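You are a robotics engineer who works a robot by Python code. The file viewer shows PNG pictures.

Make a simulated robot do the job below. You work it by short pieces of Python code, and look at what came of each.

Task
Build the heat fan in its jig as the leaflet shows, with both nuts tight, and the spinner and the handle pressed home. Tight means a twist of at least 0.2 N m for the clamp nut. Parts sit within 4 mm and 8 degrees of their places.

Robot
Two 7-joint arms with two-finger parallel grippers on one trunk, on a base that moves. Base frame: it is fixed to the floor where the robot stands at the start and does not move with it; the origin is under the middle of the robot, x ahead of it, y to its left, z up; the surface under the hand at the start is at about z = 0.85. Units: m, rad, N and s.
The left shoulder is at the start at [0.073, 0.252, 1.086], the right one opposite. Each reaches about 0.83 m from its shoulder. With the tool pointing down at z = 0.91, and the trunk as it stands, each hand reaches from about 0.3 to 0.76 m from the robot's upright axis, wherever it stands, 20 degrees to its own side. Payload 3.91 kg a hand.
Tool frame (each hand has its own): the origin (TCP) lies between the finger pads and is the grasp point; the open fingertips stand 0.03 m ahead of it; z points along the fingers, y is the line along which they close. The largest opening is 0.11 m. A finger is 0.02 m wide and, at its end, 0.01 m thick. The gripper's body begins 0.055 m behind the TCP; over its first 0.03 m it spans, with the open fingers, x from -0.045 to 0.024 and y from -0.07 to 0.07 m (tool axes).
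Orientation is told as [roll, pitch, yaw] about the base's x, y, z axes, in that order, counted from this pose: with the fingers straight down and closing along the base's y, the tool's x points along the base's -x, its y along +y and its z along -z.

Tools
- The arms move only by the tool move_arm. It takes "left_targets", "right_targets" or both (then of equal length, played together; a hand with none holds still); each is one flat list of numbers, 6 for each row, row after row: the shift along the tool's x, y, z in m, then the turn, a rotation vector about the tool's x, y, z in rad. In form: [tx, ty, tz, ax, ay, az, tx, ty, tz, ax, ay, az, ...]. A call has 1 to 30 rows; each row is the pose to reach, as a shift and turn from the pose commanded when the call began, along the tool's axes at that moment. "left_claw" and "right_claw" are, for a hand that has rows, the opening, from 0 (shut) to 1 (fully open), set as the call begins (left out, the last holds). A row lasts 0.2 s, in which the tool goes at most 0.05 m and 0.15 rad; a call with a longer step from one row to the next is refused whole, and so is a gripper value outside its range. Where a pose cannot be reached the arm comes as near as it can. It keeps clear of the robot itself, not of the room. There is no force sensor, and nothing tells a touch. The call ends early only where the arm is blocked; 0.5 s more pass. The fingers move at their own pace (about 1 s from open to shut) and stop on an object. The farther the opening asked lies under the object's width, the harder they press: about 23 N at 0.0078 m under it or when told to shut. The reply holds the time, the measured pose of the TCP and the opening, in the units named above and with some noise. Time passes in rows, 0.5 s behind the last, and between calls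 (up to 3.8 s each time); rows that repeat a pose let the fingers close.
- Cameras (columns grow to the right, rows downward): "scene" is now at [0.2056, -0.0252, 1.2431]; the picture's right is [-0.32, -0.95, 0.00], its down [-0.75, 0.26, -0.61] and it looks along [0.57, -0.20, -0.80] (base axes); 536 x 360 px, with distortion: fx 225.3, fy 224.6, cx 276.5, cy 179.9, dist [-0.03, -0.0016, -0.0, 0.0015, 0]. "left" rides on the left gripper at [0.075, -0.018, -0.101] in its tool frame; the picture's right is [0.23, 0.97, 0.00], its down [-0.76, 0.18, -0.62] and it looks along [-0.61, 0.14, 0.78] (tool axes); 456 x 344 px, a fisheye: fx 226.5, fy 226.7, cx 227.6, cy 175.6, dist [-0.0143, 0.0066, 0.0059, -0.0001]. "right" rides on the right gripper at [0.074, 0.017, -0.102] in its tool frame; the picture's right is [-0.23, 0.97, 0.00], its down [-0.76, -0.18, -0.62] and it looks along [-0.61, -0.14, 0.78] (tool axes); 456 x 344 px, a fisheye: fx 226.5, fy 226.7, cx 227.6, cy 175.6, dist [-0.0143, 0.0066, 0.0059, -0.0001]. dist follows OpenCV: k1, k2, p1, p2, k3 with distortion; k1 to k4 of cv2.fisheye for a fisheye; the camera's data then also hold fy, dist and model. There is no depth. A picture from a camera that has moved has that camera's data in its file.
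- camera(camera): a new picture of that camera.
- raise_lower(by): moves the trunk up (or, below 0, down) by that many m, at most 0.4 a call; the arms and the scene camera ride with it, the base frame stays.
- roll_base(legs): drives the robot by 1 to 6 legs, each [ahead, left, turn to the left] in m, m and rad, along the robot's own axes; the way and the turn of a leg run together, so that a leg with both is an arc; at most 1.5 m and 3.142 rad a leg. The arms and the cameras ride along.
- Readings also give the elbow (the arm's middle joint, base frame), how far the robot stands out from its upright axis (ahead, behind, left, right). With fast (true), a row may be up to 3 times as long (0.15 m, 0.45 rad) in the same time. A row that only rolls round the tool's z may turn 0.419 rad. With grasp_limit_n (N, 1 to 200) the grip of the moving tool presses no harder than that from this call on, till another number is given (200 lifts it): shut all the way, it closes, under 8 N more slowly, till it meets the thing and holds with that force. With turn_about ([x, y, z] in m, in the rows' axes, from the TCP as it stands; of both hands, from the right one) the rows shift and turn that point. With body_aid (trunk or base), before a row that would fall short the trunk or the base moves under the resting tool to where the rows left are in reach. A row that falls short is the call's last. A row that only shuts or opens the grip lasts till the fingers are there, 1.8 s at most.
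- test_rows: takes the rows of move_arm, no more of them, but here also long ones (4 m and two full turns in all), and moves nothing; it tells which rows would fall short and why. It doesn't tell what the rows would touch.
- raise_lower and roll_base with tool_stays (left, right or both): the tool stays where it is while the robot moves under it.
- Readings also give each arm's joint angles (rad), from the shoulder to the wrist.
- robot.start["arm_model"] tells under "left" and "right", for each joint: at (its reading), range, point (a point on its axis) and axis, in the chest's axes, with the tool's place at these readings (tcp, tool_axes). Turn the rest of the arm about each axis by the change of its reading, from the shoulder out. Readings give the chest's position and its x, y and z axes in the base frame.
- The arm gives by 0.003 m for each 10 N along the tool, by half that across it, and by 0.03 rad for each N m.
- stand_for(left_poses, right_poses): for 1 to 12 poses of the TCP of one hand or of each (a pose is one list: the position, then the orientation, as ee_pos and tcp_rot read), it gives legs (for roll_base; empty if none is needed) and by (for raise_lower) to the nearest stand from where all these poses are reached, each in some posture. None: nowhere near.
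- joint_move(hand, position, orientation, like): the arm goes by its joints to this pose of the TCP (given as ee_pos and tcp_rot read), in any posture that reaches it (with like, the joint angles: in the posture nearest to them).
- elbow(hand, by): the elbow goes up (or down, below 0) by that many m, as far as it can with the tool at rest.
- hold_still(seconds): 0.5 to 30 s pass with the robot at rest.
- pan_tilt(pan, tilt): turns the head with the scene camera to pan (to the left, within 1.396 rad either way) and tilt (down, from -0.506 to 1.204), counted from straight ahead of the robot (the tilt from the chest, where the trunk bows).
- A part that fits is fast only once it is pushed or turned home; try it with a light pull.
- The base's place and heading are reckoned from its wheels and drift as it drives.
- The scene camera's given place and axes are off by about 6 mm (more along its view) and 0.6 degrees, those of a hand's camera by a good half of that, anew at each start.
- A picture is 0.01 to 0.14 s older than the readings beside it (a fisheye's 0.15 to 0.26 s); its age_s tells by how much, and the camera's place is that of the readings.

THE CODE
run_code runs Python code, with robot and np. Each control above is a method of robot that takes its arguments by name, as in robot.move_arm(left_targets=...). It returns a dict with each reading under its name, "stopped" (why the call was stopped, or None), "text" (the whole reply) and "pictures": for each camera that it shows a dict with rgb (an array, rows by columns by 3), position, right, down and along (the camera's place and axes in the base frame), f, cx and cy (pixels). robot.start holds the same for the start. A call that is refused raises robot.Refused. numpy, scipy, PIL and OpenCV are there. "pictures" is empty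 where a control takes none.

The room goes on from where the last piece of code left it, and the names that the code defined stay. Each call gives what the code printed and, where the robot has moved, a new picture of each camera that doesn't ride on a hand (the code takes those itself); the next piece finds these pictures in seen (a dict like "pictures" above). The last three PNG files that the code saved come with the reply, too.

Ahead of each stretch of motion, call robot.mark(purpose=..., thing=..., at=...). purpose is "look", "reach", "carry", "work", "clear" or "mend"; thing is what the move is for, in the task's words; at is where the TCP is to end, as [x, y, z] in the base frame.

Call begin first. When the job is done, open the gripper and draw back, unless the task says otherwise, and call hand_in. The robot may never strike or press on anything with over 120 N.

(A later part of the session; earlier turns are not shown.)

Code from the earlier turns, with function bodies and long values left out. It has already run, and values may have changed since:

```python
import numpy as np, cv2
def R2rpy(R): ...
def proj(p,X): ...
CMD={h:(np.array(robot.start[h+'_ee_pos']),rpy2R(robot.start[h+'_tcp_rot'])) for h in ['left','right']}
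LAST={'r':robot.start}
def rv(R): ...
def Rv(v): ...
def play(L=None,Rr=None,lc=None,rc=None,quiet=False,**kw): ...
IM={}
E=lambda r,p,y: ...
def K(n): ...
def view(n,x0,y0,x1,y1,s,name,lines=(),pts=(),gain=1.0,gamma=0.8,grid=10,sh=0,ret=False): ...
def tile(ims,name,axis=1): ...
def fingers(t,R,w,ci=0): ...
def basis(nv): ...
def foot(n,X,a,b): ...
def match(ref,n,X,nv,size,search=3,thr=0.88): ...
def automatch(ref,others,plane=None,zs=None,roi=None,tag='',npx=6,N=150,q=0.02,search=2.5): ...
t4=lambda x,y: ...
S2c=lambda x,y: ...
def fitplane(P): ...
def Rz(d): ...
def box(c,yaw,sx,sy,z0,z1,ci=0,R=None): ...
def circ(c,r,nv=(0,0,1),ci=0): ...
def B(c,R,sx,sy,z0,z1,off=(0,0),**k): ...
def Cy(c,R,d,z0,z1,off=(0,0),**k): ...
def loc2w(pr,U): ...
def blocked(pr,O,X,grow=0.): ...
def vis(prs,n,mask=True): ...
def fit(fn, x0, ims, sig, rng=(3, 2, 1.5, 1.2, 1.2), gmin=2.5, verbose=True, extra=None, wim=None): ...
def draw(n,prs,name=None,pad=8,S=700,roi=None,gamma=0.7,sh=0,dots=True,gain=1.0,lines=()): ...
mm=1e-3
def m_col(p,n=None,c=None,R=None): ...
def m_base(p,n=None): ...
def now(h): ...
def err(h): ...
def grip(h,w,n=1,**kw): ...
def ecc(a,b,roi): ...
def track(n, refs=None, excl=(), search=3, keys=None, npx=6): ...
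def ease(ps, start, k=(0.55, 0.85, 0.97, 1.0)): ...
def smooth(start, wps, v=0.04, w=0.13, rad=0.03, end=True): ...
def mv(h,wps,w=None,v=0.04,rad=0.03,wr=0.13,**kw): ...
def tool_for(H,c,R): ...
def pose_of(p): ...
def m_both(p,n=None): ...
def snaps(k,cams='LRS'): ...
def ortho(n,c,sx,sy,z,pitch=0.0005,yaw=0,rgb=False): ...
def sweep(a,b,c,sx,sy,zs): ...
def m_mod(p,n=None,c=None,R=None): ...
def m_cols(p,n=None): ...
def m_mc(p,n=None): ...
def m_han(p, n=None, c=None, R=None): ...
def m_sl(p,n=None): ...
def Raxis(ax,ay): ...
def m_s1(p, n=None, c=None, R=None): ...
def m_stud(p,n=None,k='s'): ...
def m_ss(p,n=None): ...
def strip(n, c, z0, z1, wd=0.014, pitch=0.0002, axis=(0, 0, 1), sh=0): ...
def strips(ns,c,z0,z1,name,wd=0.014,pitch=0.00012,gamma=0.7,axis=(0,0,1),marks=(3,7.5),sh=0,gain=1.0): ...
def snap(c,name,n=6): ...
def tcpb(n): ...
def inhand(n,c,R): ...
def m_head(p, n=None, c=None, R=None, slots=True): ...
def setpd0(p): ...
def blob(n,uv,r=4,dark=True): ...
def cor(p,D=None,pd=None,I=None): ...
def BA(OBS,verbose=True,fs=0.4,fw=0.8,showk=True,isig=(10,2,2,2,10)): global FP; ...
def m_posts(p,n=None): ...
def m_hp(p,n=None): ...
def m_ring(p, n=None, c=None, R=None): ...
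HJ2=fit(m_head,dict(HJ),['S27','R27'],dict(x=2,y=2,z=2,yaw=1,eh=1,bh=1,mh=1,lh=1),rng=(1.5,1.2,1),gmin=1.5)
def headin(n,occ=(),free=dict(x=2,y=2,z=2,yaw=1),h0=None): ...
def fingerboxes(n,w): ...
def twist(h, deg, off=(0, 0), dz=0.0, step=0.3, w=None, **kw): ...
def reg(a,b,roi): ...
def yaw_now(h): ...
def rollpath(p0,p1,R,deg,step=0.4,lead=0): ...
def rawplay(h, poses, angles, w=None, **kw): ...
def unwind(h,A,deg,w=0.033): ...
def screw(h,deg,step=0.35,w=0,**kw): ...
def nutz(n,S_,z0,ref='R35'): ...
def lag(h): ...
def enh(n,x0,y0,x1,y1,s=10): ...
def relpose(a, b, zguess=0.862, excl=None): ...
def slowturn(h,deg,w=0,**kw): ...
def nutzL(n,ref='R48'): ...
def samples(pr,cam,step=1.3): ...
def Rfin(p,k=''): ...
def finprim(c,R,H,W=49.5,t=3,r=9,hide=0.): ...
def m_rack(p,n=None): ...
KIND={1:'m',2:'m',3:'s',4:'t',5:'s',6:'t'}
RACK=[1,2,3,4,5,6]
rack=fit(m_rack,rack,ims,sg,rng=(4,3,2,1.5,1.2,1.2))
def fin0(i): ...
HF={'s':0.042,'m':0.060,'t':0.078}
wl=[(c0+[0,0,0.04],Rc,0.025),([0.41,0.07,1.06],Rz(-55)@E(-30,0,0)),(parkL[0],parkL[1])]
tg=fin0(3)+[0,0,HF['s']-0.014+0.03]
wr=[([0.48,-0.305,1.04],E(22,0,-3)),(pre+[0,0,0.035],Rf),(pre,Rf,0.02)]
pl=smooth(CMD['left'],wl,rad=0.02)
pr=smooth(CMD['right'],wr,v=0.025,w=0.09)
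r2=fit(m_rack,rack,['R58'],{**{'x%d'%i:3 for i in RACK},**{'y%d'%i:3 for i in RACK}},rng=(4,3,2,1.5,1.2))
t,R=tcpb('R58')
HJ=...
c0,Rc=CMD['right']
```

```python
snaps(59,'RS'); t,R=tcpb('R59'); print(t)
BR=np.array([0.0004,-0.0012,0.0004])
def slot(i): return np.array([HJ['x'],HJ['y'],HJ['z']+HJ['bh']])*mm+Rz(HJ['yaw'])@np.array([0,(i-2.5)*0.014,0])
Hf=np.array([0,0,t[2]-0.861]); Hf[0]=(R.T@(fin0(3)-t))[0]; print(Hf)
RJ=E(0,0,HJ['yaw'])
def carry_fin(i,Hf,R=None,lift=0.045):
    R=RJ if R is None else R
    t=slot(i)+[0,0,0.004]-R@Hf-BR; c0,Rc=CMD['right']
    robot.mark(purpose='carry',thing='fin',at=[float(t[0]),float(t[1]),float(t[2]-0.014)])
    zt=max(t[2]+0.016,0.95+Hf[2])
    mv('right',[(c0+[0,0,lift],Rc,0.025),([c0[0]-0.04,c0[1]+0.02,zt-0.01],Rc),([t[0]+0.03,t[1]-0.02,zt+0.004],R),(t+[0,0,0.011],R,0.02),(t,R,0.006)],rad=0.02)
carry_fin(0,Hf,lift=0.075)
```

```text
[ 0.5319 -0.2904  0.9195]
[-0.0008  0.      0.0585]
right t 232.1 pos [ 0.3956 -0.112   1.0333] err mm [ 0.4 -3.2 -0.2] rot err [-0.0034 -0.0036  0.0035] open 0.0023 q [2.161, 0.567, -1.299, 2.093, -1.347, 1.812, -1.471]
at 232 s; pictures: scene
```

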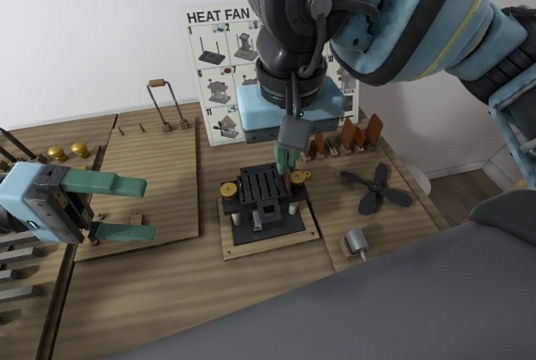

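```python
snaps(60); err('right')
def m_hf(p,n=None):
    c=np.array([p['fx'],p['fy'],p['fz']])*mm; R=Rz(p['fyaw'])@Rv(np.radians([p['frx'],p['fry'],0]))
    hc,hR=pose_of(p)
    return [finprim(c,R,p['fH'],p['fW'],p['ft'])]+m_head(p)+[Cy(hc,hR,0.026,0.018,0.030,off=(0,s*0.056),occ=True) for s in (1,-1)]+[dict(finprim(hc+hR@np.array([0,(i-2.5)*0.014,SEAT]),hR,HF[k]*1e3),occ=True) for i,k in PLACED.items()]
PLACED={}; SEAT=0.0125
t,R=tcpb('R60'); cf=t+R@Hf
pf=dict(HJ,fx=cf[0]*1e3,fy=cf[1]*1e3,fz=cf[2]*1e3,fyaw=HJ['yaw'],frx=0,fry=0,fH=42,fW=49.3,ft=2.8)
print(cf,slot(0))
tile([draw('R60',m_hf(pf),S=800,gamma=0.6,roi=(180,50,300,180),sh=1),draw('L60',m_hf(pf),S=800,gamma=0.7,roi=(140,75,240,165))],'a.png')
draw('S60',m_hf(pf),'b.png',S=800,gamma=0.6,roi=(245,130,315,215))
```

```text
right true [ 0.3955 -0.1123  1.0329] err mm [ 0.3  -3.52 -0.69] rot mrad [-5.8 -2.8  4. ]
[ 0.3965 -0.1125  0.9746] [ 0.3964 -0.1101  0.9715]
at 232 s; pictures: a.png, b.png
```

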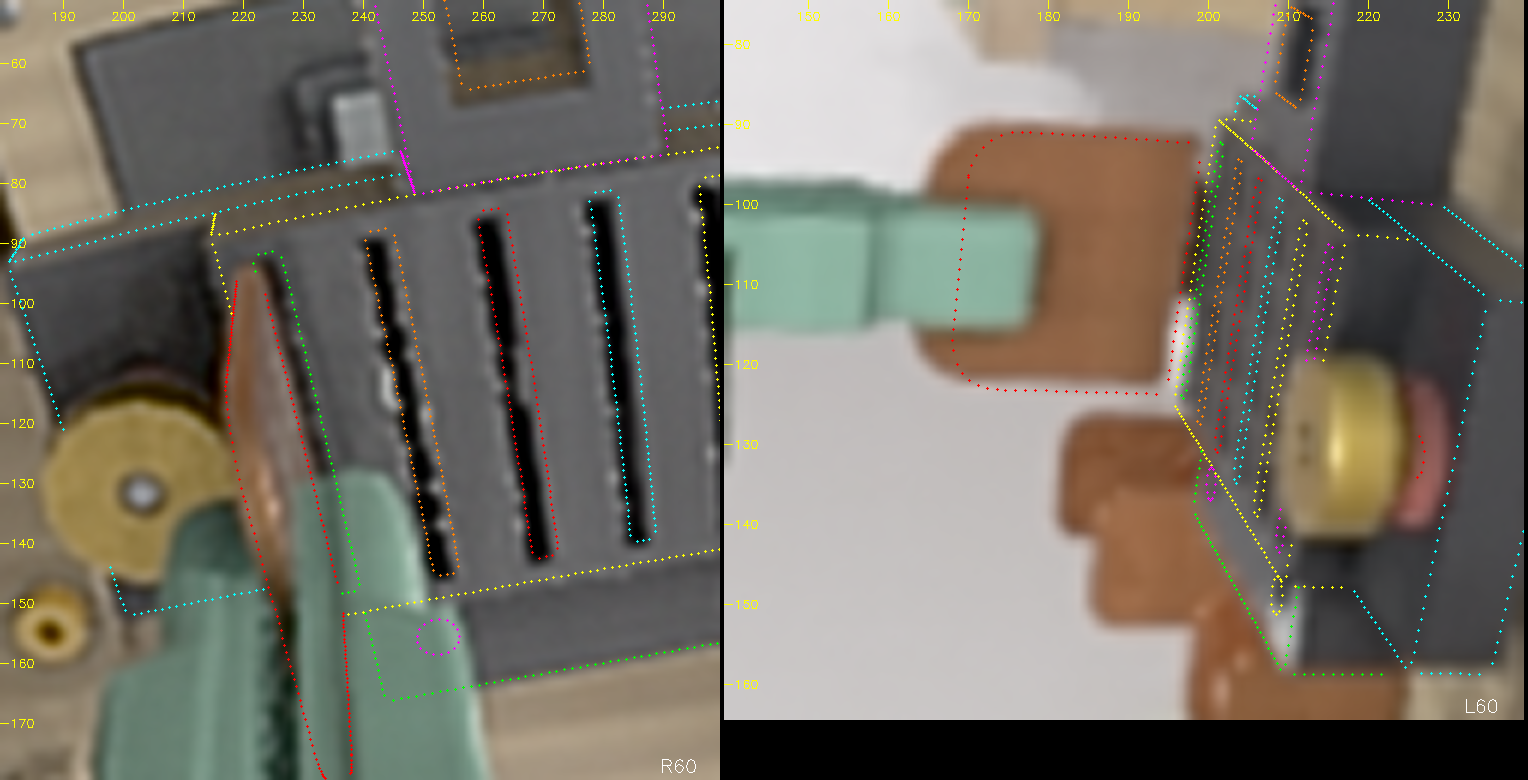

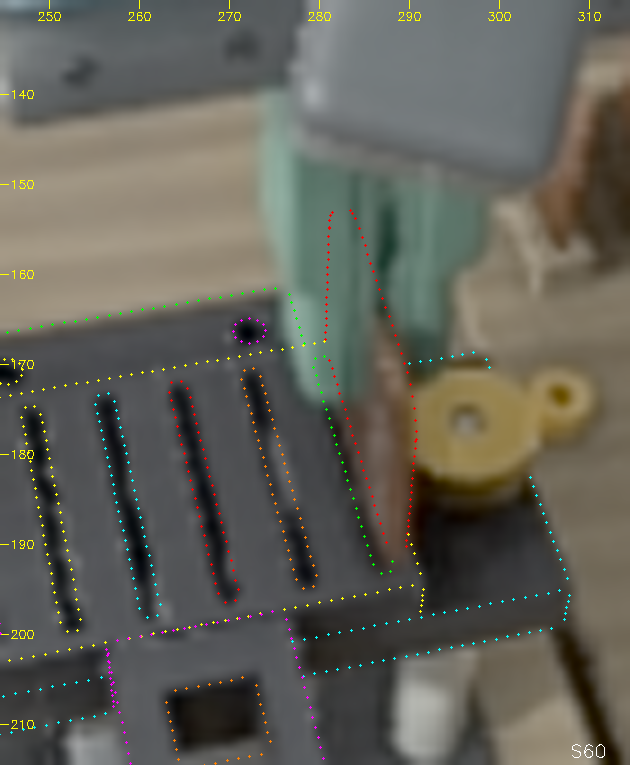

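```python
def occf(n,w):
    return [dict(o,occ=True) for o in fingerboxes(n,w)]
fo=occf('R60',0.003)
f=lambda p,n=None:m_hf(p)+fo
pf.update(fH=48.5,fx=395.5,fy=-112.3)
qL=fit(f,pf,['L60'],dict(x=2,z=2,fx=3,fz=3,fH=3,fW=2,fry=1),rng=(2,1.5,1.2,1),gmin=1.5)
qR=fit(f,dict(qL),['R60'],dict(x=3,y=3,z=1,yaw=1,fy=3,fyaw=1,frx=1),rng=(2,1.5,1.2,1),gmin=1.5)
qS=fit(f,dict(qL),['S60'],dict(x=2,y=2,fy=3),rng=(2,1.5,1.2,1),gmin=1.5)
tile([draw('R60',f(qR),S=800,gamma=0.6,roi=(200,80,260,160),sh=1),draw('L60',f(qL),S=800,gamma=0.7,roi=(150,80,225,135))],'a.png')
def m_rack2(p,n=None):
    return [finprim(np.array([p['x1'],p['y1'],861])*mm+Rz(p['yaw'])@np.array([0,-p['pitch']*mm*(i-1),0]),Rz(p['yaw']),p['H%d'%i],p['W'],p['t'],p['r'],hide=10) for i in RACK]
rk=fit(m_rack2,dict(x1=539.6,y1=-220,yaw=-5.7,pitch=35,W=49,t=2.8,r=9,H1=61,H2=61,H3=46,H4=78,H5=46,H6=78),['S22','S58','R3','R0','L0','L1','L14','R58'],dict(x1=2,y1=2,yaw=1,pitch=1,W=1,H1=4,H2=4,H3=4,H4=4,H5=4,H6=4),rng=(3,2,1.5,1.2,1.2))
draw('R58',m_rack2(rk),'b.png',S=1300,roi=(60,60,350,220),sh=1)
```

```text
x=399.80(0.09) z=946.01(0.07) fx=394.86(0.24) fz=975.09(0.24) fry=-0.03(0.52) fH=48.09(0.50) fW=49.58(0.31) | n 860 med 0.35
x=400.63(0.07) y=-76.24(0.03) z=947.50(0.13) yaw=-6.83(0.06) fy=-111.72(0.13) fyaw=-5.55(0.43) frx=-0.03(0.23) | n 1216 med 0.35
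x=400.60(0.10) y=-75.47(0.06) fy=-111.15(0.19) | n 696 med 0.19
x1=540.09(0.08) y1=-220.86(0.05) yaw=-6.13(0.04) pitch=35.04(0.04) W=49.01(0.09) H1=59.71(0.16) H2=61.99(0.29) H3=46.60(0.33) H4=75.32(0.26) H5=44.08(0.24) H6=77.86(0.21) | n 2007 med 0.31
at 232 s; pictures: a.png, b.png
```

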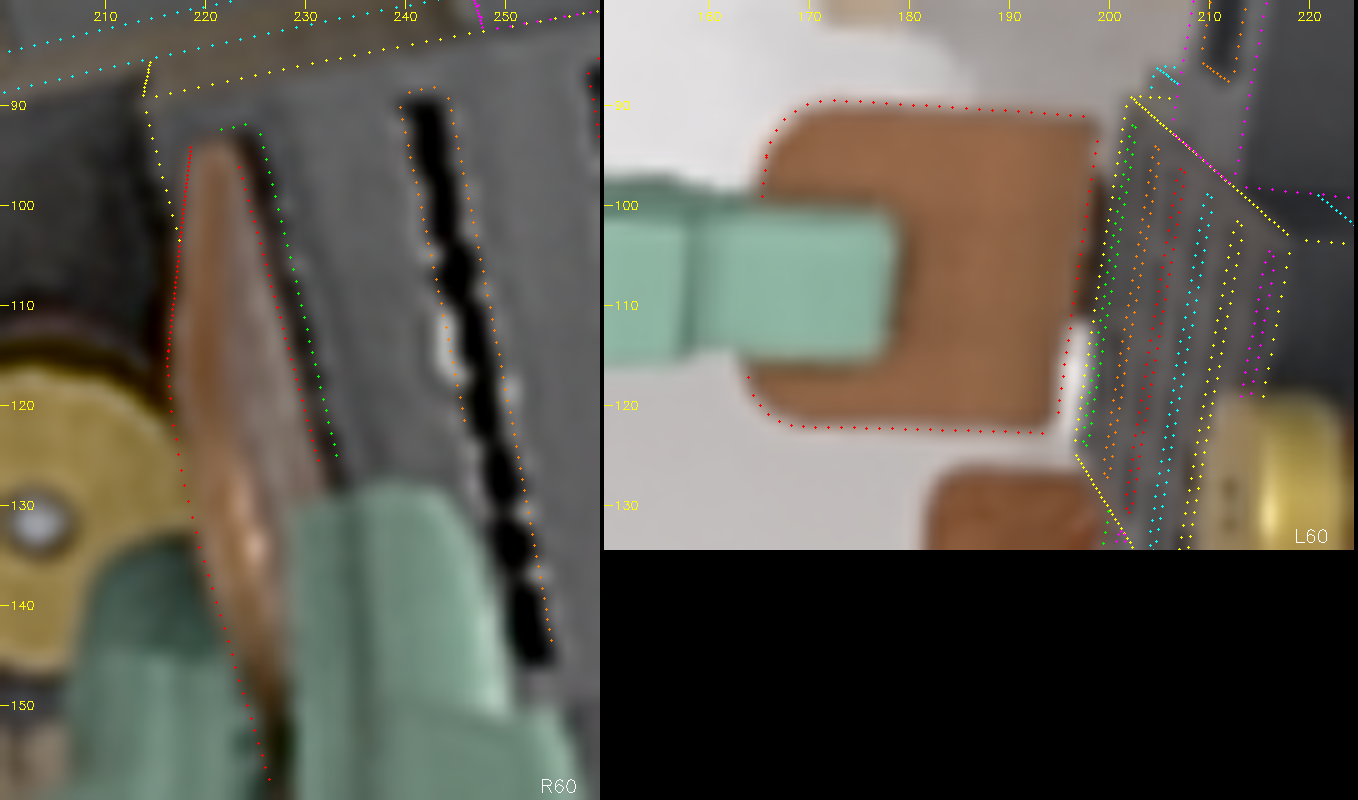

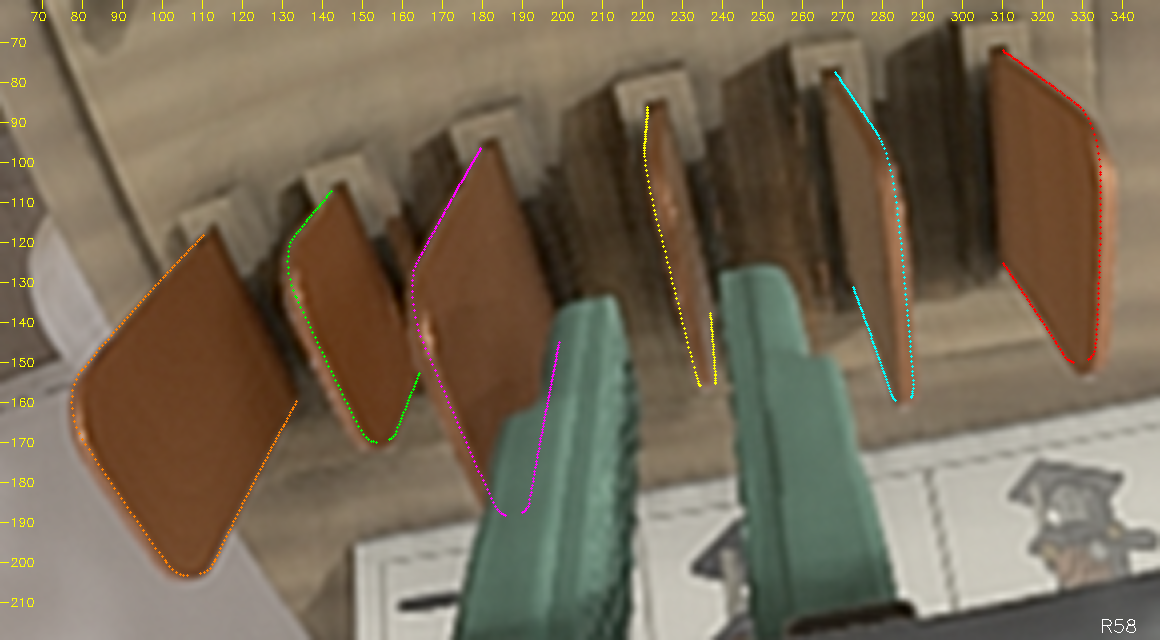

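```python
snaps(61)
tile([IM['L61']['rgb'].astype(np.uint8),IM['R61']['rgb'].astype(np.uint8),IM['S61']['rgb'].astype(np.uint8)],'a.png')
```

```text
at 232 s; pictures: a.png
```

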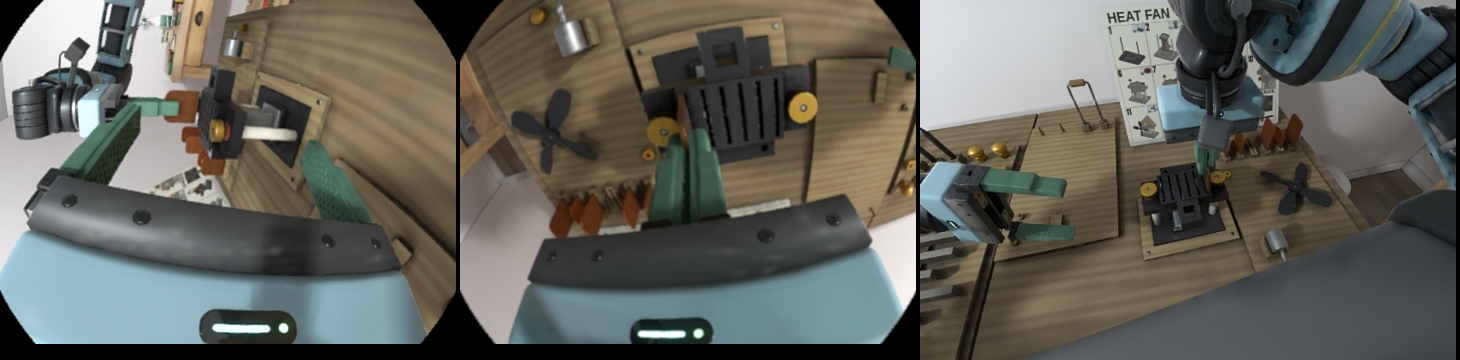

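```python
HF.update({'s':0.048,'m':0.063,'t':0.078})
p0=dict(pf); p0.update(fx=395.0,fy=-111.5,fz=975.1,fH=48,fW=49.3,ft=3)
def hfit(n,p0,sig,w=0.003,rng=(2,1.5,1.2,1.2)):
    fn=(lambda p,n:m_hf(p,n)+occf('R'+n[1:],w))
    return fit(fn,p0,[n],sig,rng=rng),fn
res={}
for n,sig in (('L61',dict(x=2,z=2,fx=2,fz=2,fry=2)),('R61',dict(x=2,y=2,fy=2,fyaw=2,yaw=1)),('S61',dict(x=2,y=2,fy=2,fx=2,fyaw=2))):
    q,fn=hfit(n,p0,sig); res[n]=q
    sl=np.array([q['x'],q['y'],q['z']+q['bh']])+Rz(q['yaw'])@np.array([0,-2.5*14,0])
    print(n,'fin-slot',np.round(np.array([q['fx'],q['fy'],q['fz']])-sl,2))
ims=[]
for n in res:
    uv=proj(K(n),np.array([0.395,-0.111,0.98]))[0]
    ims.append(draw(n,m_hf(res[n])+occf('R61',0.003),None,S=640,roi=(uv[0]-35,uv[1]-35,uv[0]+35,uv[1]+35),dots=False))
tile(ims,'a.png')
```

```text
x=399.76(0.09) z=946.01(0.06) fx=394.73(0.25) fz=975.31(0.20) fry=-0.03(0.56) | n 854 med 0.38
L61 fin-slot [-1.1 -1.4  5. ]
x=401.17(0.04) y=-76.26(0.03) yaw=-6.39(0.05) fy=-111.79(0.14) fyaw=-5.59(0.38) | n 1191 med 0.3
R61 fin-slot [-2.27 -0.75  3.63]
x=399.85(0.10) y=-75.31(0.06) fx=394.47(1.19) fy=-110.95(0.35) fyaw=-6.09(1.17) | n 683 med 0.16
S61 fin-slot [-1.44 -0.86  3.63]
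at 232 s; pictures: a.png
```

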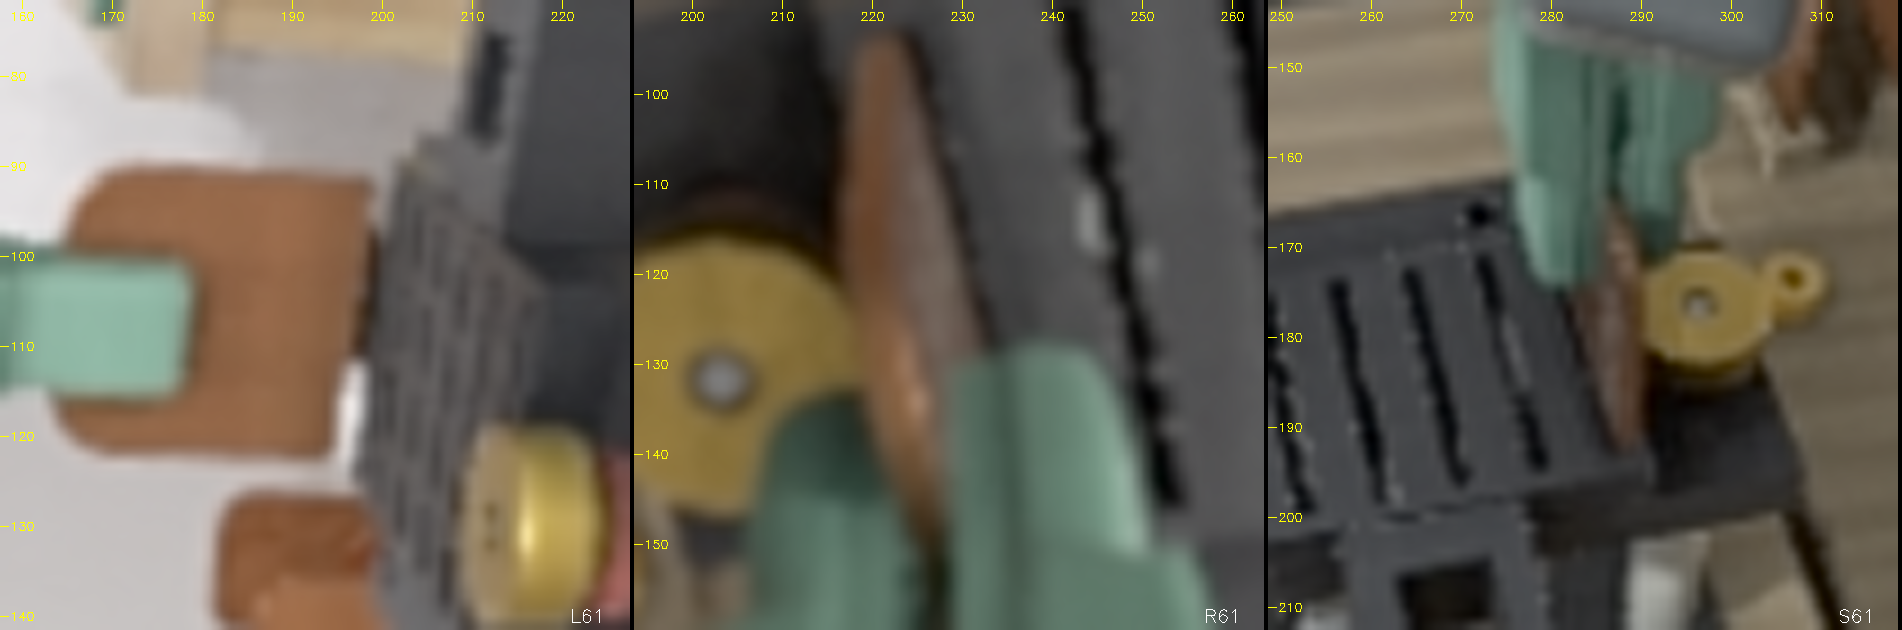

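```python
def errn(h,n=6):
    E_=[]
    for i in range(n):
        t,R=now(h); E_.append(np.r_[(t-CMD[h][0])*1e3,rv(R@CMD[h][1].T)*1e3])
    E_=np.array(E_); print(h,'err mm/mrad',np.round(E_.mean(0),2),'sd',np.round(E_.std(0),2)); return E_.mean(0)
e0=errn('right')
c0,Rc=CMD['right']
robot.mark(purpose='carry',thing='short fin',at=[float(c0[0]+0.001),float(c0[1]+0.001),float(c0[2]-0.016)])
mv('right',[(c0+[0.001,0.0009,-0.002],Rc,0.003),(c0+[0.001,0.0009,-0.009],Rc,0.003)],rad=0.001)
e1=errn('right')
snaps(62)
ims=[]
for n in ('L62','R62','S62'):
    uv=proj(K(n),np.array([0.395,-0.111,0.98]))[0]
    ims.append(view(n,uv[0]-35,uv[1]-35,uv[0]+35,uv[1]+35,9,None,ret=True,gamma=0.7))
tile(ims,'a.png')
```

```text
right err mm/mrad [ 0.3  -3.51 -0.68 -5.75 -2.81  4.01] sd [0. 0. 0. 0. 0. 0.]
right t 233.2 pos [ 0.3966 -0.1097  1.0247] err mm [ 0.4 -1.8  0.2] rot err [-0.0032 -0.0017  0.0055] open 0.0023 q [2.145, 0.567, -1.309, 2.096, -1.368, 1.801, -1.473] 
right err mm/mrad [ 0.04 -2.1   0.39 -8.14 -2.93  4.8 ] sd [0. 0. 0. 0. 0. 0.]
at 233 s; pictures: scene, a.png
```

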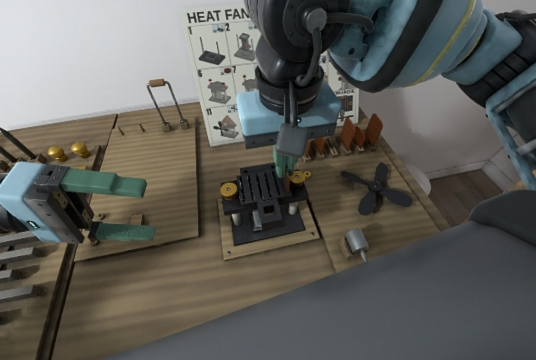

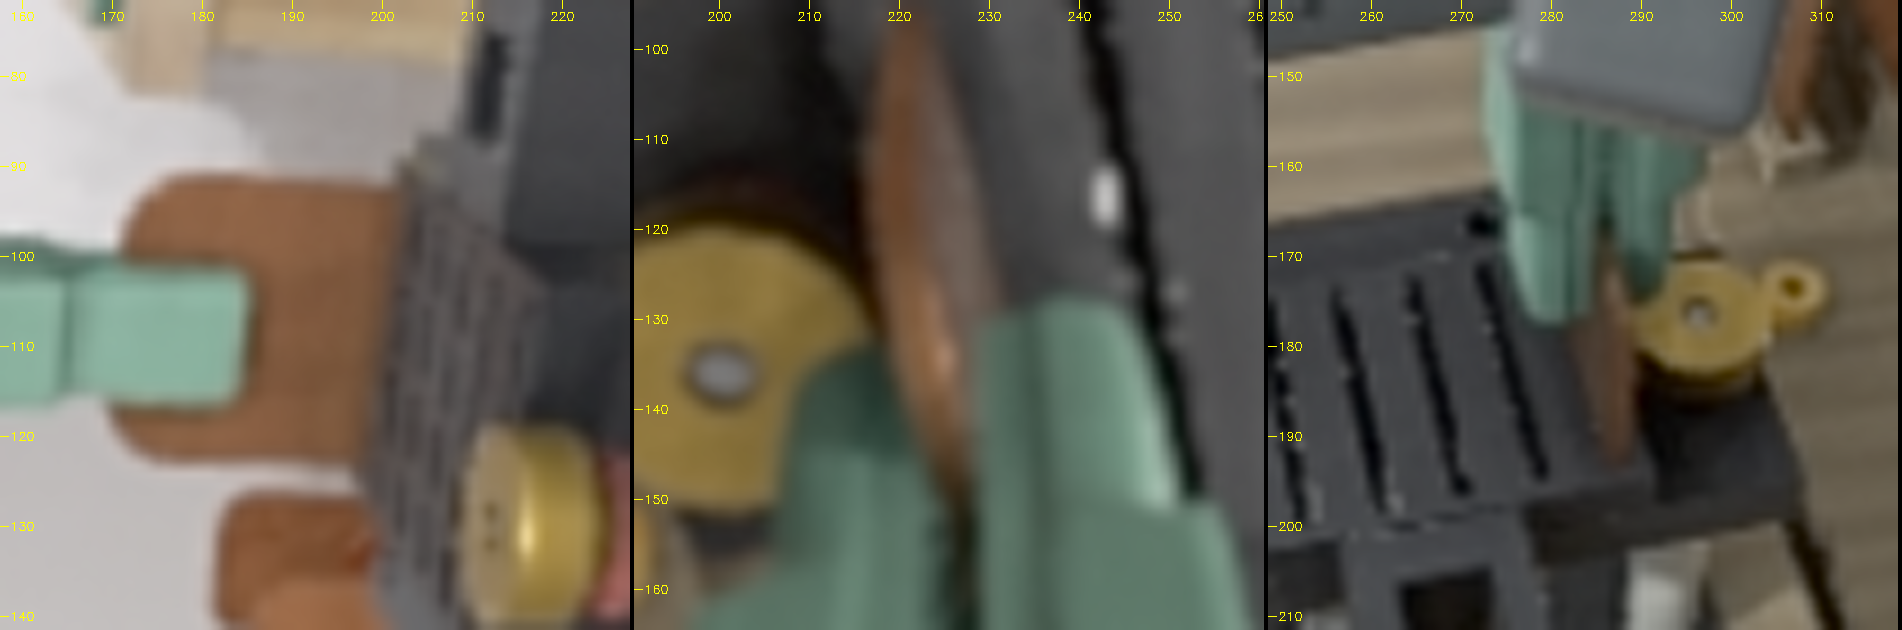

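```python
c0,Rc=CMD['right']
mv('right',[(c0+[0,0,-0.0095],Rc,0.004)],rad=0.001)
e1=errn('right',1)
snaps(63)
def trio(k,X,r=35,s=9,name='a.png',cams='LRS',gamma=0.7):
    ims=[]
    for c in cams:
        n=c+str(k); uv=proj(K(n),np.array(X))[0]
        ims.append(view(n,uv[0]-r,uv[1]-r,uv[0]+r,uv[1]+r,s,None,ret=True,gamma=gamma))
    return tile(ims,name)
trio(63,[0.395,-0.111,0.98])
p0.update(fx=396,fy=-110.5,fz=975.1-18.5)
```

```text
right t 234.0 pos [ 0.3961 -0.1093  1.0202] err mm [-0.1 -1.4  5.2] rot err [-0.0036 -0.0056  0.0035] open 0.0023 q [2.135, 0.569, -1.314, 2.1, -1.382, 1.796, -1.475] 
right err mm/mrad [ 0.47 -2.99  5.62 -5.61 -2.91  5.55] sd [0. 0. 0. 0. 0. 0.]
at 234 s; pictures: scene, a.png
```

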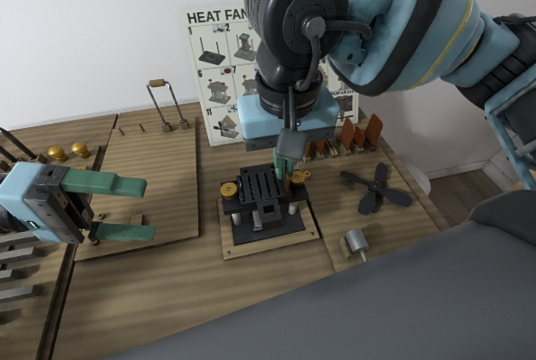

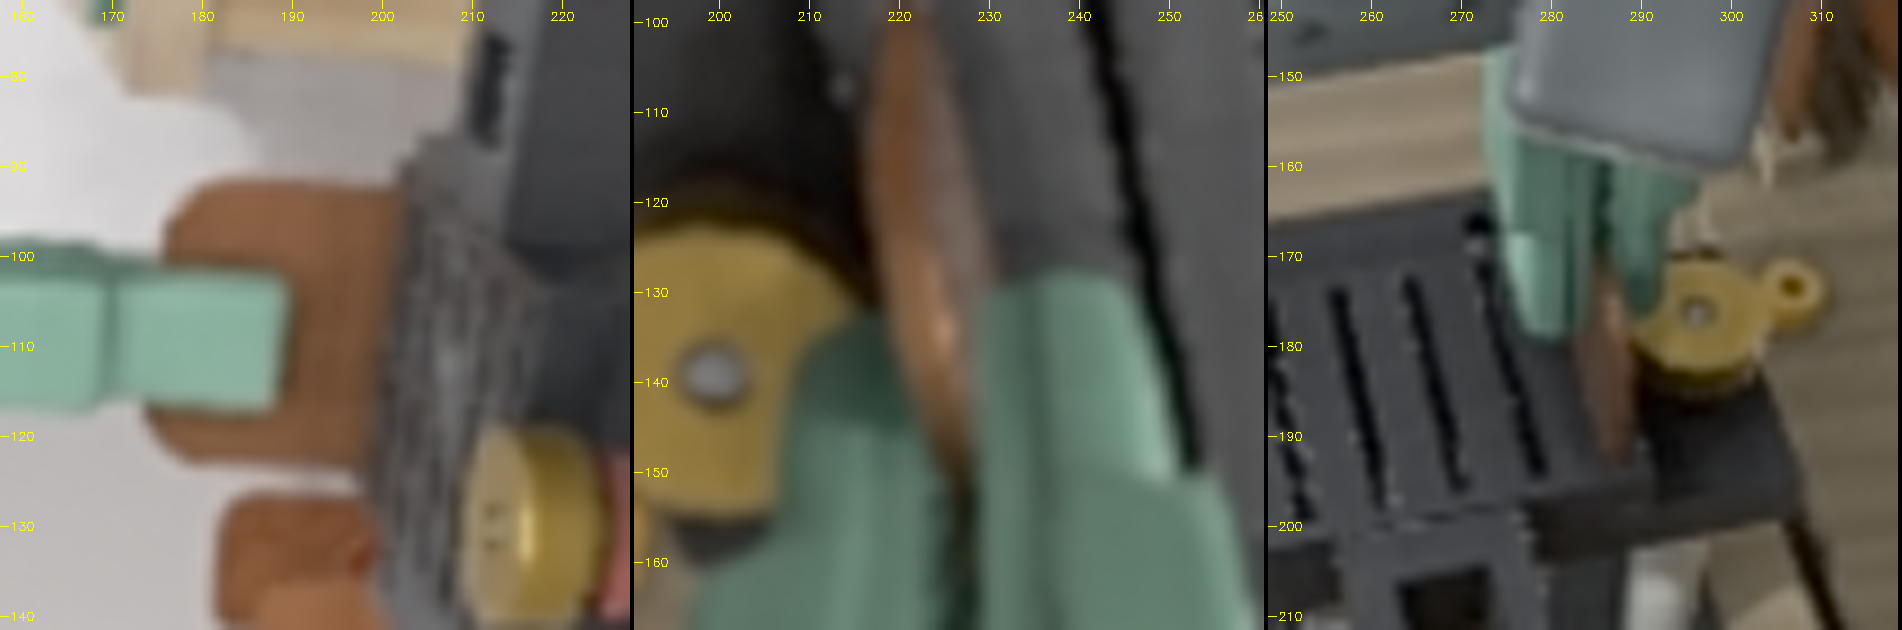

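```python
def m_hf2(p,n=None):
    # fin with its lower part hidden in the head
    c=np.array([p['fx'],p['fy'],p['fz']])*mm; R=Rz(p['fyaw'])@Rv(np.radians([p['frx'],p['fry'],0]))
    hc,hR=pose_of(p)
    return m_hf(p,n)
for k,z0 in ((61,975.3),(62,966),(63,960)):
    q0=dict(p0); q0.update(fz=z0,fx=395.5,fy=-110.5)
    n='L%d'%k
    q,fn=hfit(n,q0,dict(x=2,z=2,fx=2,fz=3,fry=2),rng=(3,2,1.5,1.2,1.2))
    print(n,'fin bottom - block top',q['fz']-(q['z']+q['bh']),'top',q['fz']+q['fH']-(q['z']+q['bh']))
uv=proj(K(n),np.array([0.395,-0.111,0.98]))[0]
draw(n,fn(q,n),'a.png',S=900,roi=(uv[0]-35,uv[1]-35,uv[0]+35,uv[1]+35));
```

```text
x=399.79(0.09) z=945.95(0.06) fx=394.60(0.25) fz=975.53(0.20) fry=-0.11(0.56) | n 854 med 0.37
L61 fin bottom - block top 5.286901699007558 top 53.28690169900756
x=399.92(0.09) z=945.76(0.07) fx=395.52(0.35) fz=966.01(0.40) fry=0.33(0.78) | n 774 med 0.36
L62 fin bottom - block top -4.045769998435389 top 43.95423000156461
x=400.31(0.09) z=945.55(0.06) fx=396.19(0.43) fz=959.80(0.40) fry=0.33(0.91) | n 769 med 0.39
L63 fin bottom - block top -10.049514286814997 top 37.950485713185
at 234 s; pictures: a.png
```

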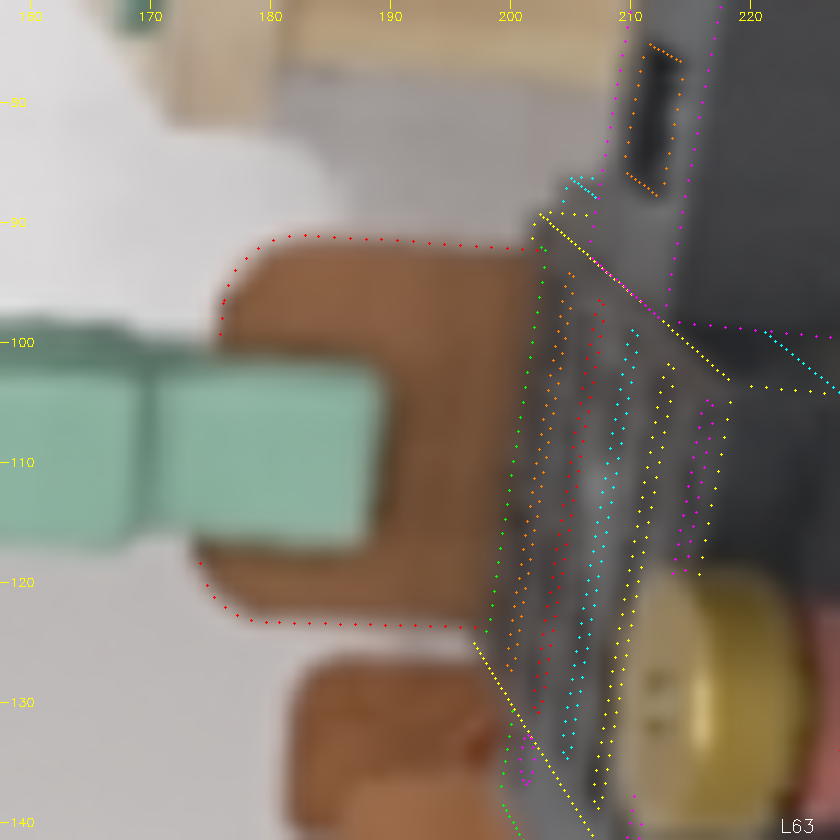

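```python
SEAT=0.0143
print(rack); print(KIND)
ims=[]
for n,r in (('L63',30),('R63',60),('S63',45)):
    uv=proj(K(n),fin0(3)+[0,0,0.04])[0]
    ims.append(view(n,uv[0]-r,uv[1]-r,uv[0]+r,uv[1]+r,int(640/2/r),None,ret=True,gamma=0.7))
tile(ims,'a.png')
```

```text
{'W': np.float64(49.02717970031801), 't': np.float64(2.4079136103763643), 'r': np.float64(9.0), 'Hm': np.float64(60.40374092861806), 'Hs': np.float64(41.970710789561515), 'Ht': np.float64(77.63176136210429), 'x1': np.float64(539.6156396030265), 'y1': np.float64(-219.87971087223545), 'yaw1': np.float64(-5.748710201023598), 'rx1': np.float64(0.11122166609673806), 'x2': np.float64(535.5693728539371), 'y2': np.float64(-254.58867214538046), 'yaw2': np.float64(-6.504436042354648), 'rx2': np.float64(0.07398486774871368), 'x3': np.float64(532.5426741857208), 'y3': np.float64(-290.4688028830511), 'yaw3': np.float64(-5.1394887945194245), 'rx3': np.float64(0.2547672074181788), 'x4': np.float64(527.613574925834), 'y4': np.float64(-323.87032529878786), 'yaw4': np.float64(-6.12929313341481), 'rx4': np.float64(0.2648228867741606), 'x5': np.float64(526.0394457996584), 'y5': np.float64(-361.4652250675896), 'yaw5': np.float64(-5.513658314580652), 'rx5': np.float64(0.05829908010068169), 'x6': np.float64(519.873020181231), 'y6': np.float64(-393.956635816242), 'yaw6': np.float64(-5.869439565011061), 'rx6': np.float64(-0.08429460013208613)}
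{1: 'm', 2: 'm', 3: 's', 4: 't', 5: 's', 6: 't'}
at 234 s; pictures: a.png
```

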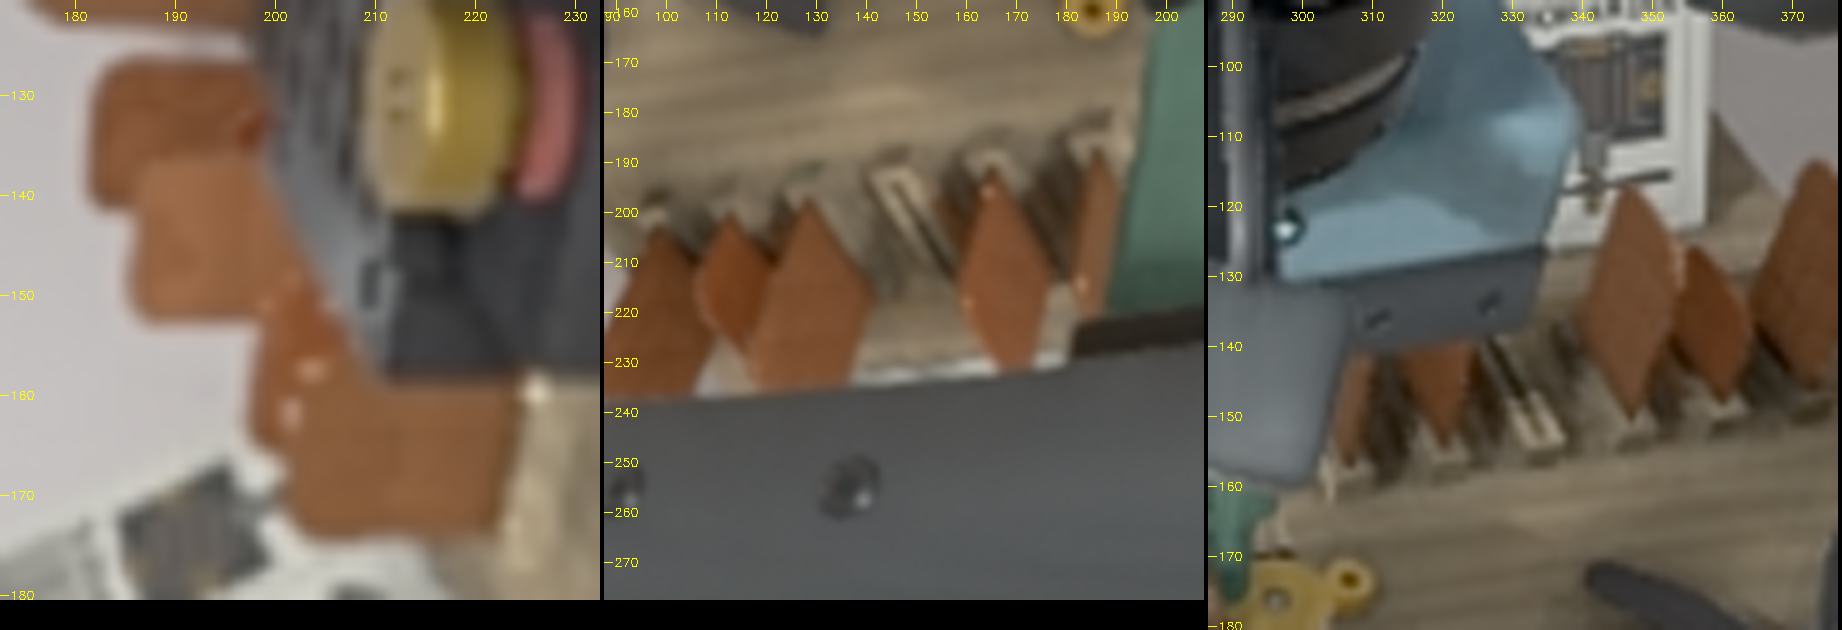

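```python
print(RACK)
RACK=[1,2,4,5,6]
pr=dict(x1=540,y1=-220.5,yaw=-5.9,pitch=35,W=49.3,t=3,r=9,H1=64,H2=64,H3=48,H4=80,H5=48,H6=80)
def m_r3(p,n):
    return m_rack2(p,n)+[dict(o,occ=True) for o in m_hf(q)]
r1=fit(m_r3,pr,['L63'],dict(x1=3,H1=5,H2=5,H4=5,H6=5,yaw=0.3),rng=(2,1.5,1.2,1.2))
uv=proj(K('L63'),fin0(3)+[0,0,0.04])[0]
draw('L63',m_r3(r1,'L63'),'a.png',S=900,roi=(uv[0]-30,uv[1]-30,uv[0]+30,uv[1]+30));
```

```text
[1, 2, 3, 4, 5, 6]
x1=539.06(0.39) yaw=-6.11(0.19) H1=64.09(0.58) H2=62.37(0.48) H4=78.46(0.50) H6=78.08(0.58) | n 125 med 0.29
at 234 s; pictures: a.png
```

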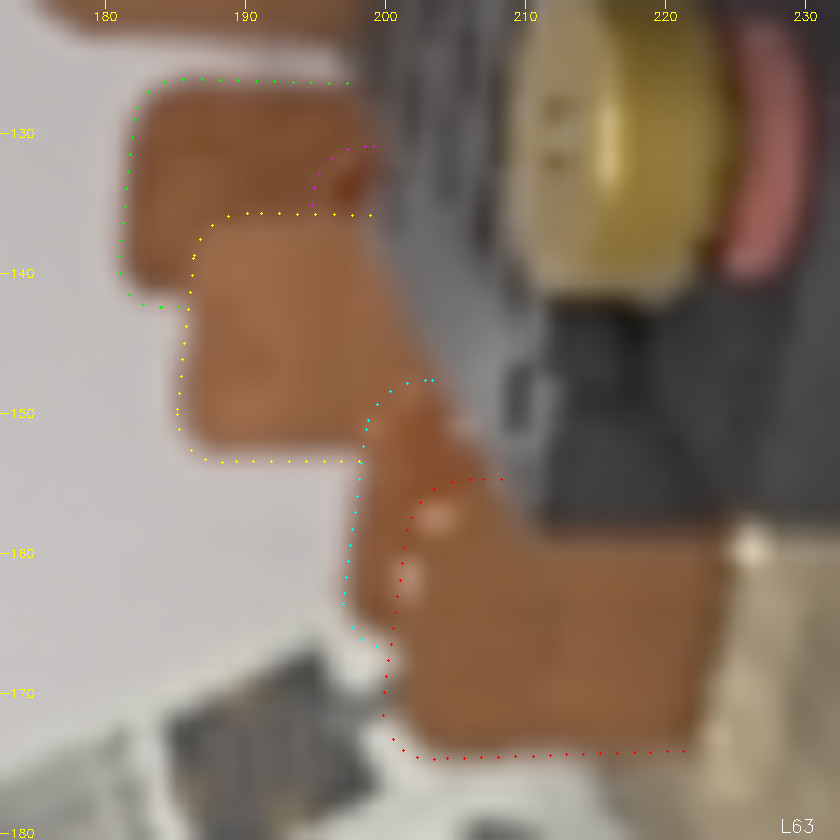

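```python
print('Hf',Hf,'RJ',R2rpy(RJ))
RR=Rz(-5.9)@E(0,0,0)
def rel_and_go(i,ov=0.012,R=None,w=0.018,zup=None,relief=0.004):
    R=RR if R is None else R
    c0,Rc=CMD['right']
    robot.mark(purpose='clear',thing='fin',at=[float(c0[0]),float(c0[1]),float(c0[2]+0.035)])
    play(Rr=[(c0+[0,0,relief*f],Rc) for f in (0.6,1,1)],rc=w/0.11,quiet=True)
    g=fin0(i)+[0,0,HF[KIND[i]]-ov+0.030]-BR
    robot.mark(purpose='reach',thing='fin',at=[float(v) for v in g])
    zt=zup if zup else c0[2]+0.042
    mv('right',[([c0[0],c0[1],zt],Rc,0.025),([c0[0]+0.05,c0[1]-0.04,zt],Rc),([g[0],g[1],g[2]+ov+0.035],R),(g+[0,0,ov+0.008],R,0.015)],rad=0.02)
    return g
PLACED[0]='s'
g=rel_and_go(1)
snaps(64)
tile([IM[c+'64']['rgb'].astype(np.uint8) for c in 'LR'],'a.png')
trio(64,fin0(1)+[0,0,0.06],r=45,s=7,name='b.png');
```

```text
Hf [-0.0008  0.      0.0585] RJ [ 0.      0.     -0.1125]
right t 237.6 pos [ 0.539  -0.2215  0.9609] err mm [-0.2 -2.7 -0.7] rot err [-0.0001 -0.001  -0.004 ] open 0.0183 q [2.128, 0.731, -1.501, 1.679, -1.527, 1.667, -2.082]
at 238 s; pictures: scene, a.png, b.png
```

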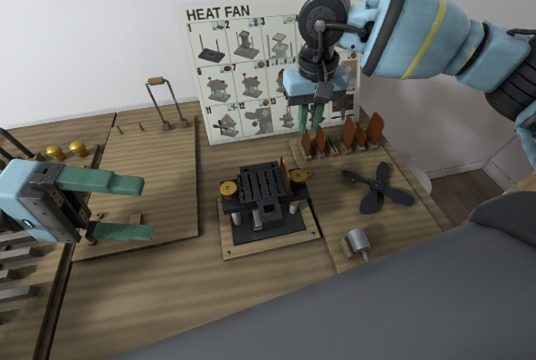

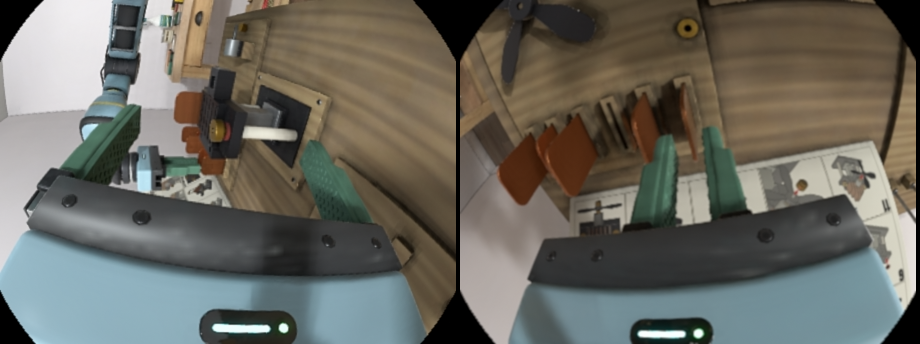

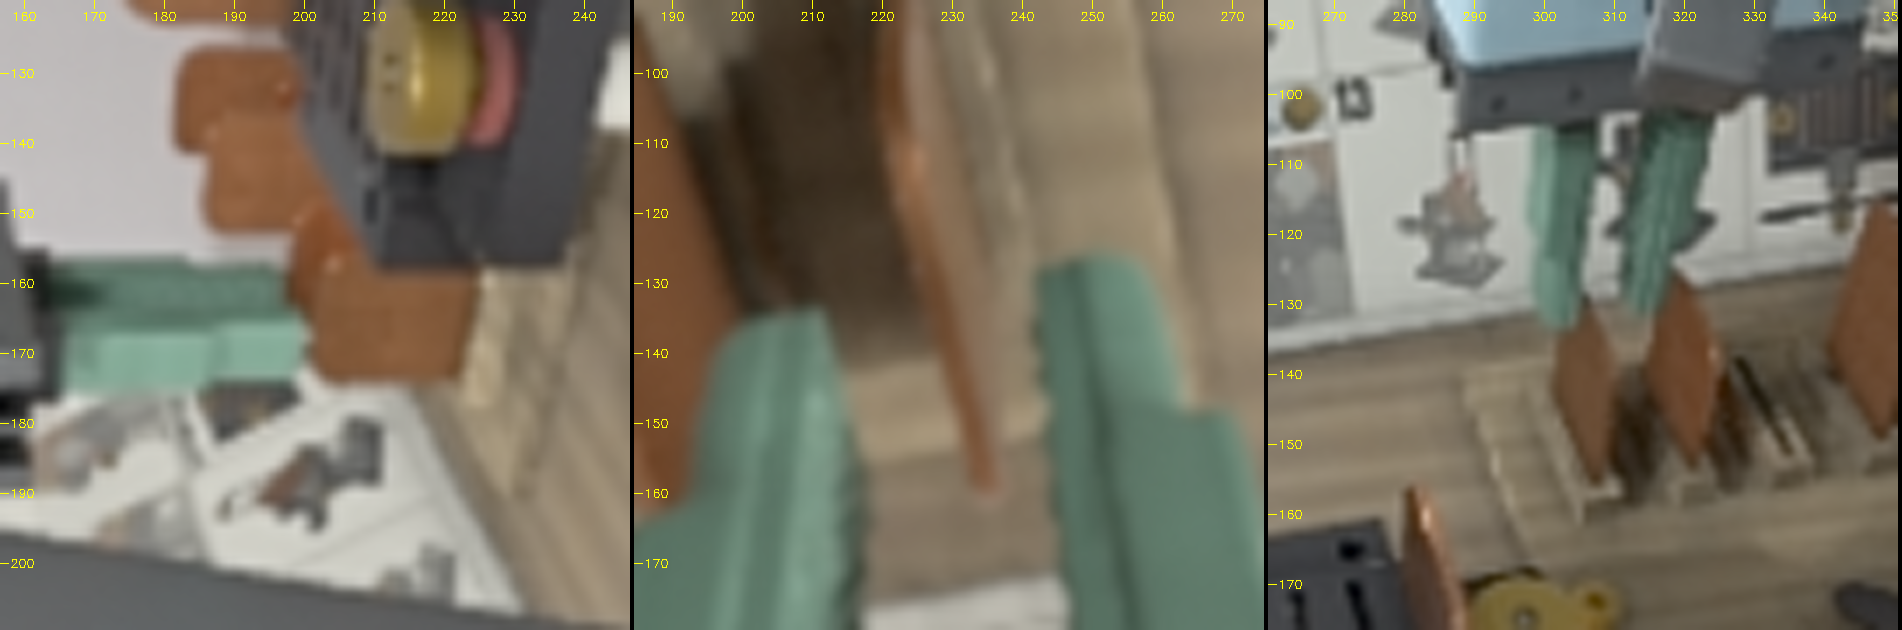

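```python
def m_one(p,n=None):
    return [finprim(np.array([p['x'],p['y'],861])*mm,Rz(p['yaw'])@Rv(np.radians([p['rx'],0,0])),p['H'],49.3,3,9,hide=10)]
def finpick(k,i,w=0.018,show_=True):
    n='R%d'%k; c=fin0(i)*1e3
    fn=lambda p,n_:m_one(p)+occf(n,w)
    q=fit(fn,dict(x=c[0],y=c[1],yaw=-5.9,rx=0,H=HF[KIND[i]]*1e3),[n],dict(x=2,y=2,yaw=1,rx=0.5),rng=(3,2,1.5,1.2,1.2))
    pr=m_one(q)[0]; top=pr['c']+pr['R']@np.array([0,0,pr['h'][2]])
    t,R=tcpb(n); print('fin top - fingertip centre (mm)',np.round((top-(t+R@np.array([0,0,0.03])))*1e3,2),'tool yaw',np.degrees(R2rpy(R)))
    if show_:
        uv=proj(K(n),top)[0]
        draw(n,fn(q,n),'a.png',S=800,roi=(uv[0]-50,uv[1]-55,uv[0]+50,uv[1]+45),lines=fingers(n,w) if False else ())
    return (top-(t+R@np.array([0,0,0.03])))
d=finpick(64,1)
```

```text
x=539.95(0.51) y=-221.38(0.32) yaw=-6.29(0.21) rx=-0.48(0.26) | n 124 med 0.17
fin top - fingertip centre (mm) [ 0.98  0.43 -7.01] tool yaw [-0.0656 -0.0604 -6.1823]
at 238 s; pictures: a.png
```

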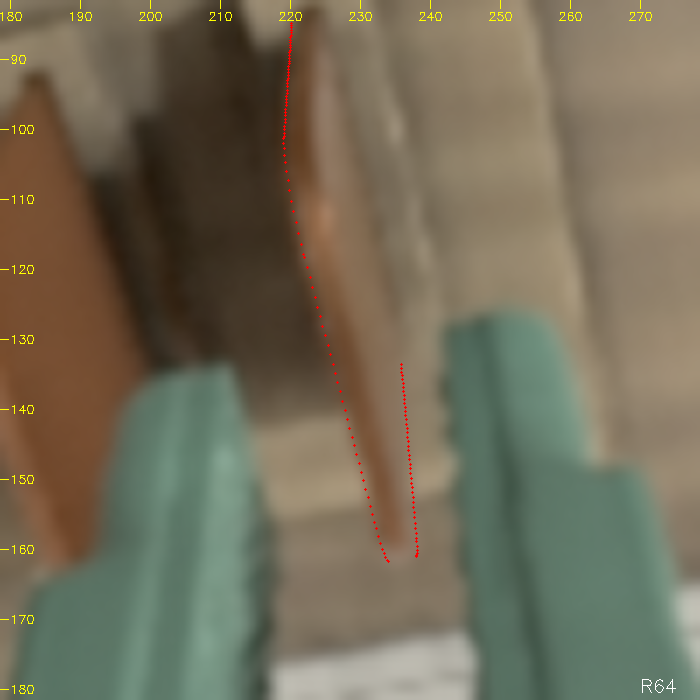

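```python
BRJ=np.array([-0.0006,-0.0022,0.0])
def take_fin(d,ov=0.012):
    c0,Rc=CMD['right']
    g=c0+d+[0,0,-ov]
    mv('right',[(g+[0,0,0.008],Rc,0.012),(g,Rc,0.008)],rad=0.004,quiet=True) if False else play(Rr=smooth(CMD['right'],[(g+[0,0,0.008],Rc,0.012),(g,Rc,0.008)],rad=0.004),quiet=True)
    grip('right',0.0,1)
def carry_fin2(i,Hf,R=None,lift=0.03,via=None):
    R=RJ if R is None else R
    t=slot(i)+[0,0,0.004]-R@Hf-BRJ; c0,Rc=CMD['right']; xd=Rz(HJ['yaw'])@np.array([1,0,0])
    robot.mark(purpose='carry',thing='fin',at=[float(t[0]),float(t[1]),float(t[2]-0.014)])
    w=[(c0+[0,0,lift],Rc,0.02)]+(via or [])+[(t+xd*0.085+[0,-0.02,0.010],R),(t+xd*0.055+[0,0,0.010],R),(t+[0,0,0.009],R,0.025),(t,R,0.006)]
    mv('right',w,rad=0.015)
take_fin(d-[0.0003,0,0])
snaps(65,'R')
Hf=np.array([0,0,0.063-0.012+0.03])
print(LAST['r']['right_opening'])
if 0.001<LAST['r']['right_opening']<0.004:
    carry_fin2(1,Hf,lift=0.045)
    snaps(66)
    trio(66,slot(1)+[0,0,0.02],r=45,s=7)
```

```text
right t 239.1 pos [ 0.5408 -0.2197  0.9432] err mm [ 0.9 -1.3  0.6] rot err [-0.0012 -0.0019 -0.    ] open 0.0025 q [2.096, 0.73, -1.511, 1.681, -1.553, 1.639, -2.087] 
0.0025
right t 242.2 pos [ 0.3994 -0.0955  1.0566] err mm [ 0.8 -1.5  0.1] rot err [-0.0012 -0.0019 -0.0005] open 0.0024 q [2.368, 0.538, -1.44, 2.028, -1.227, 1.705, -1.499]
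at 242 s; pictures: scene, a.png
```

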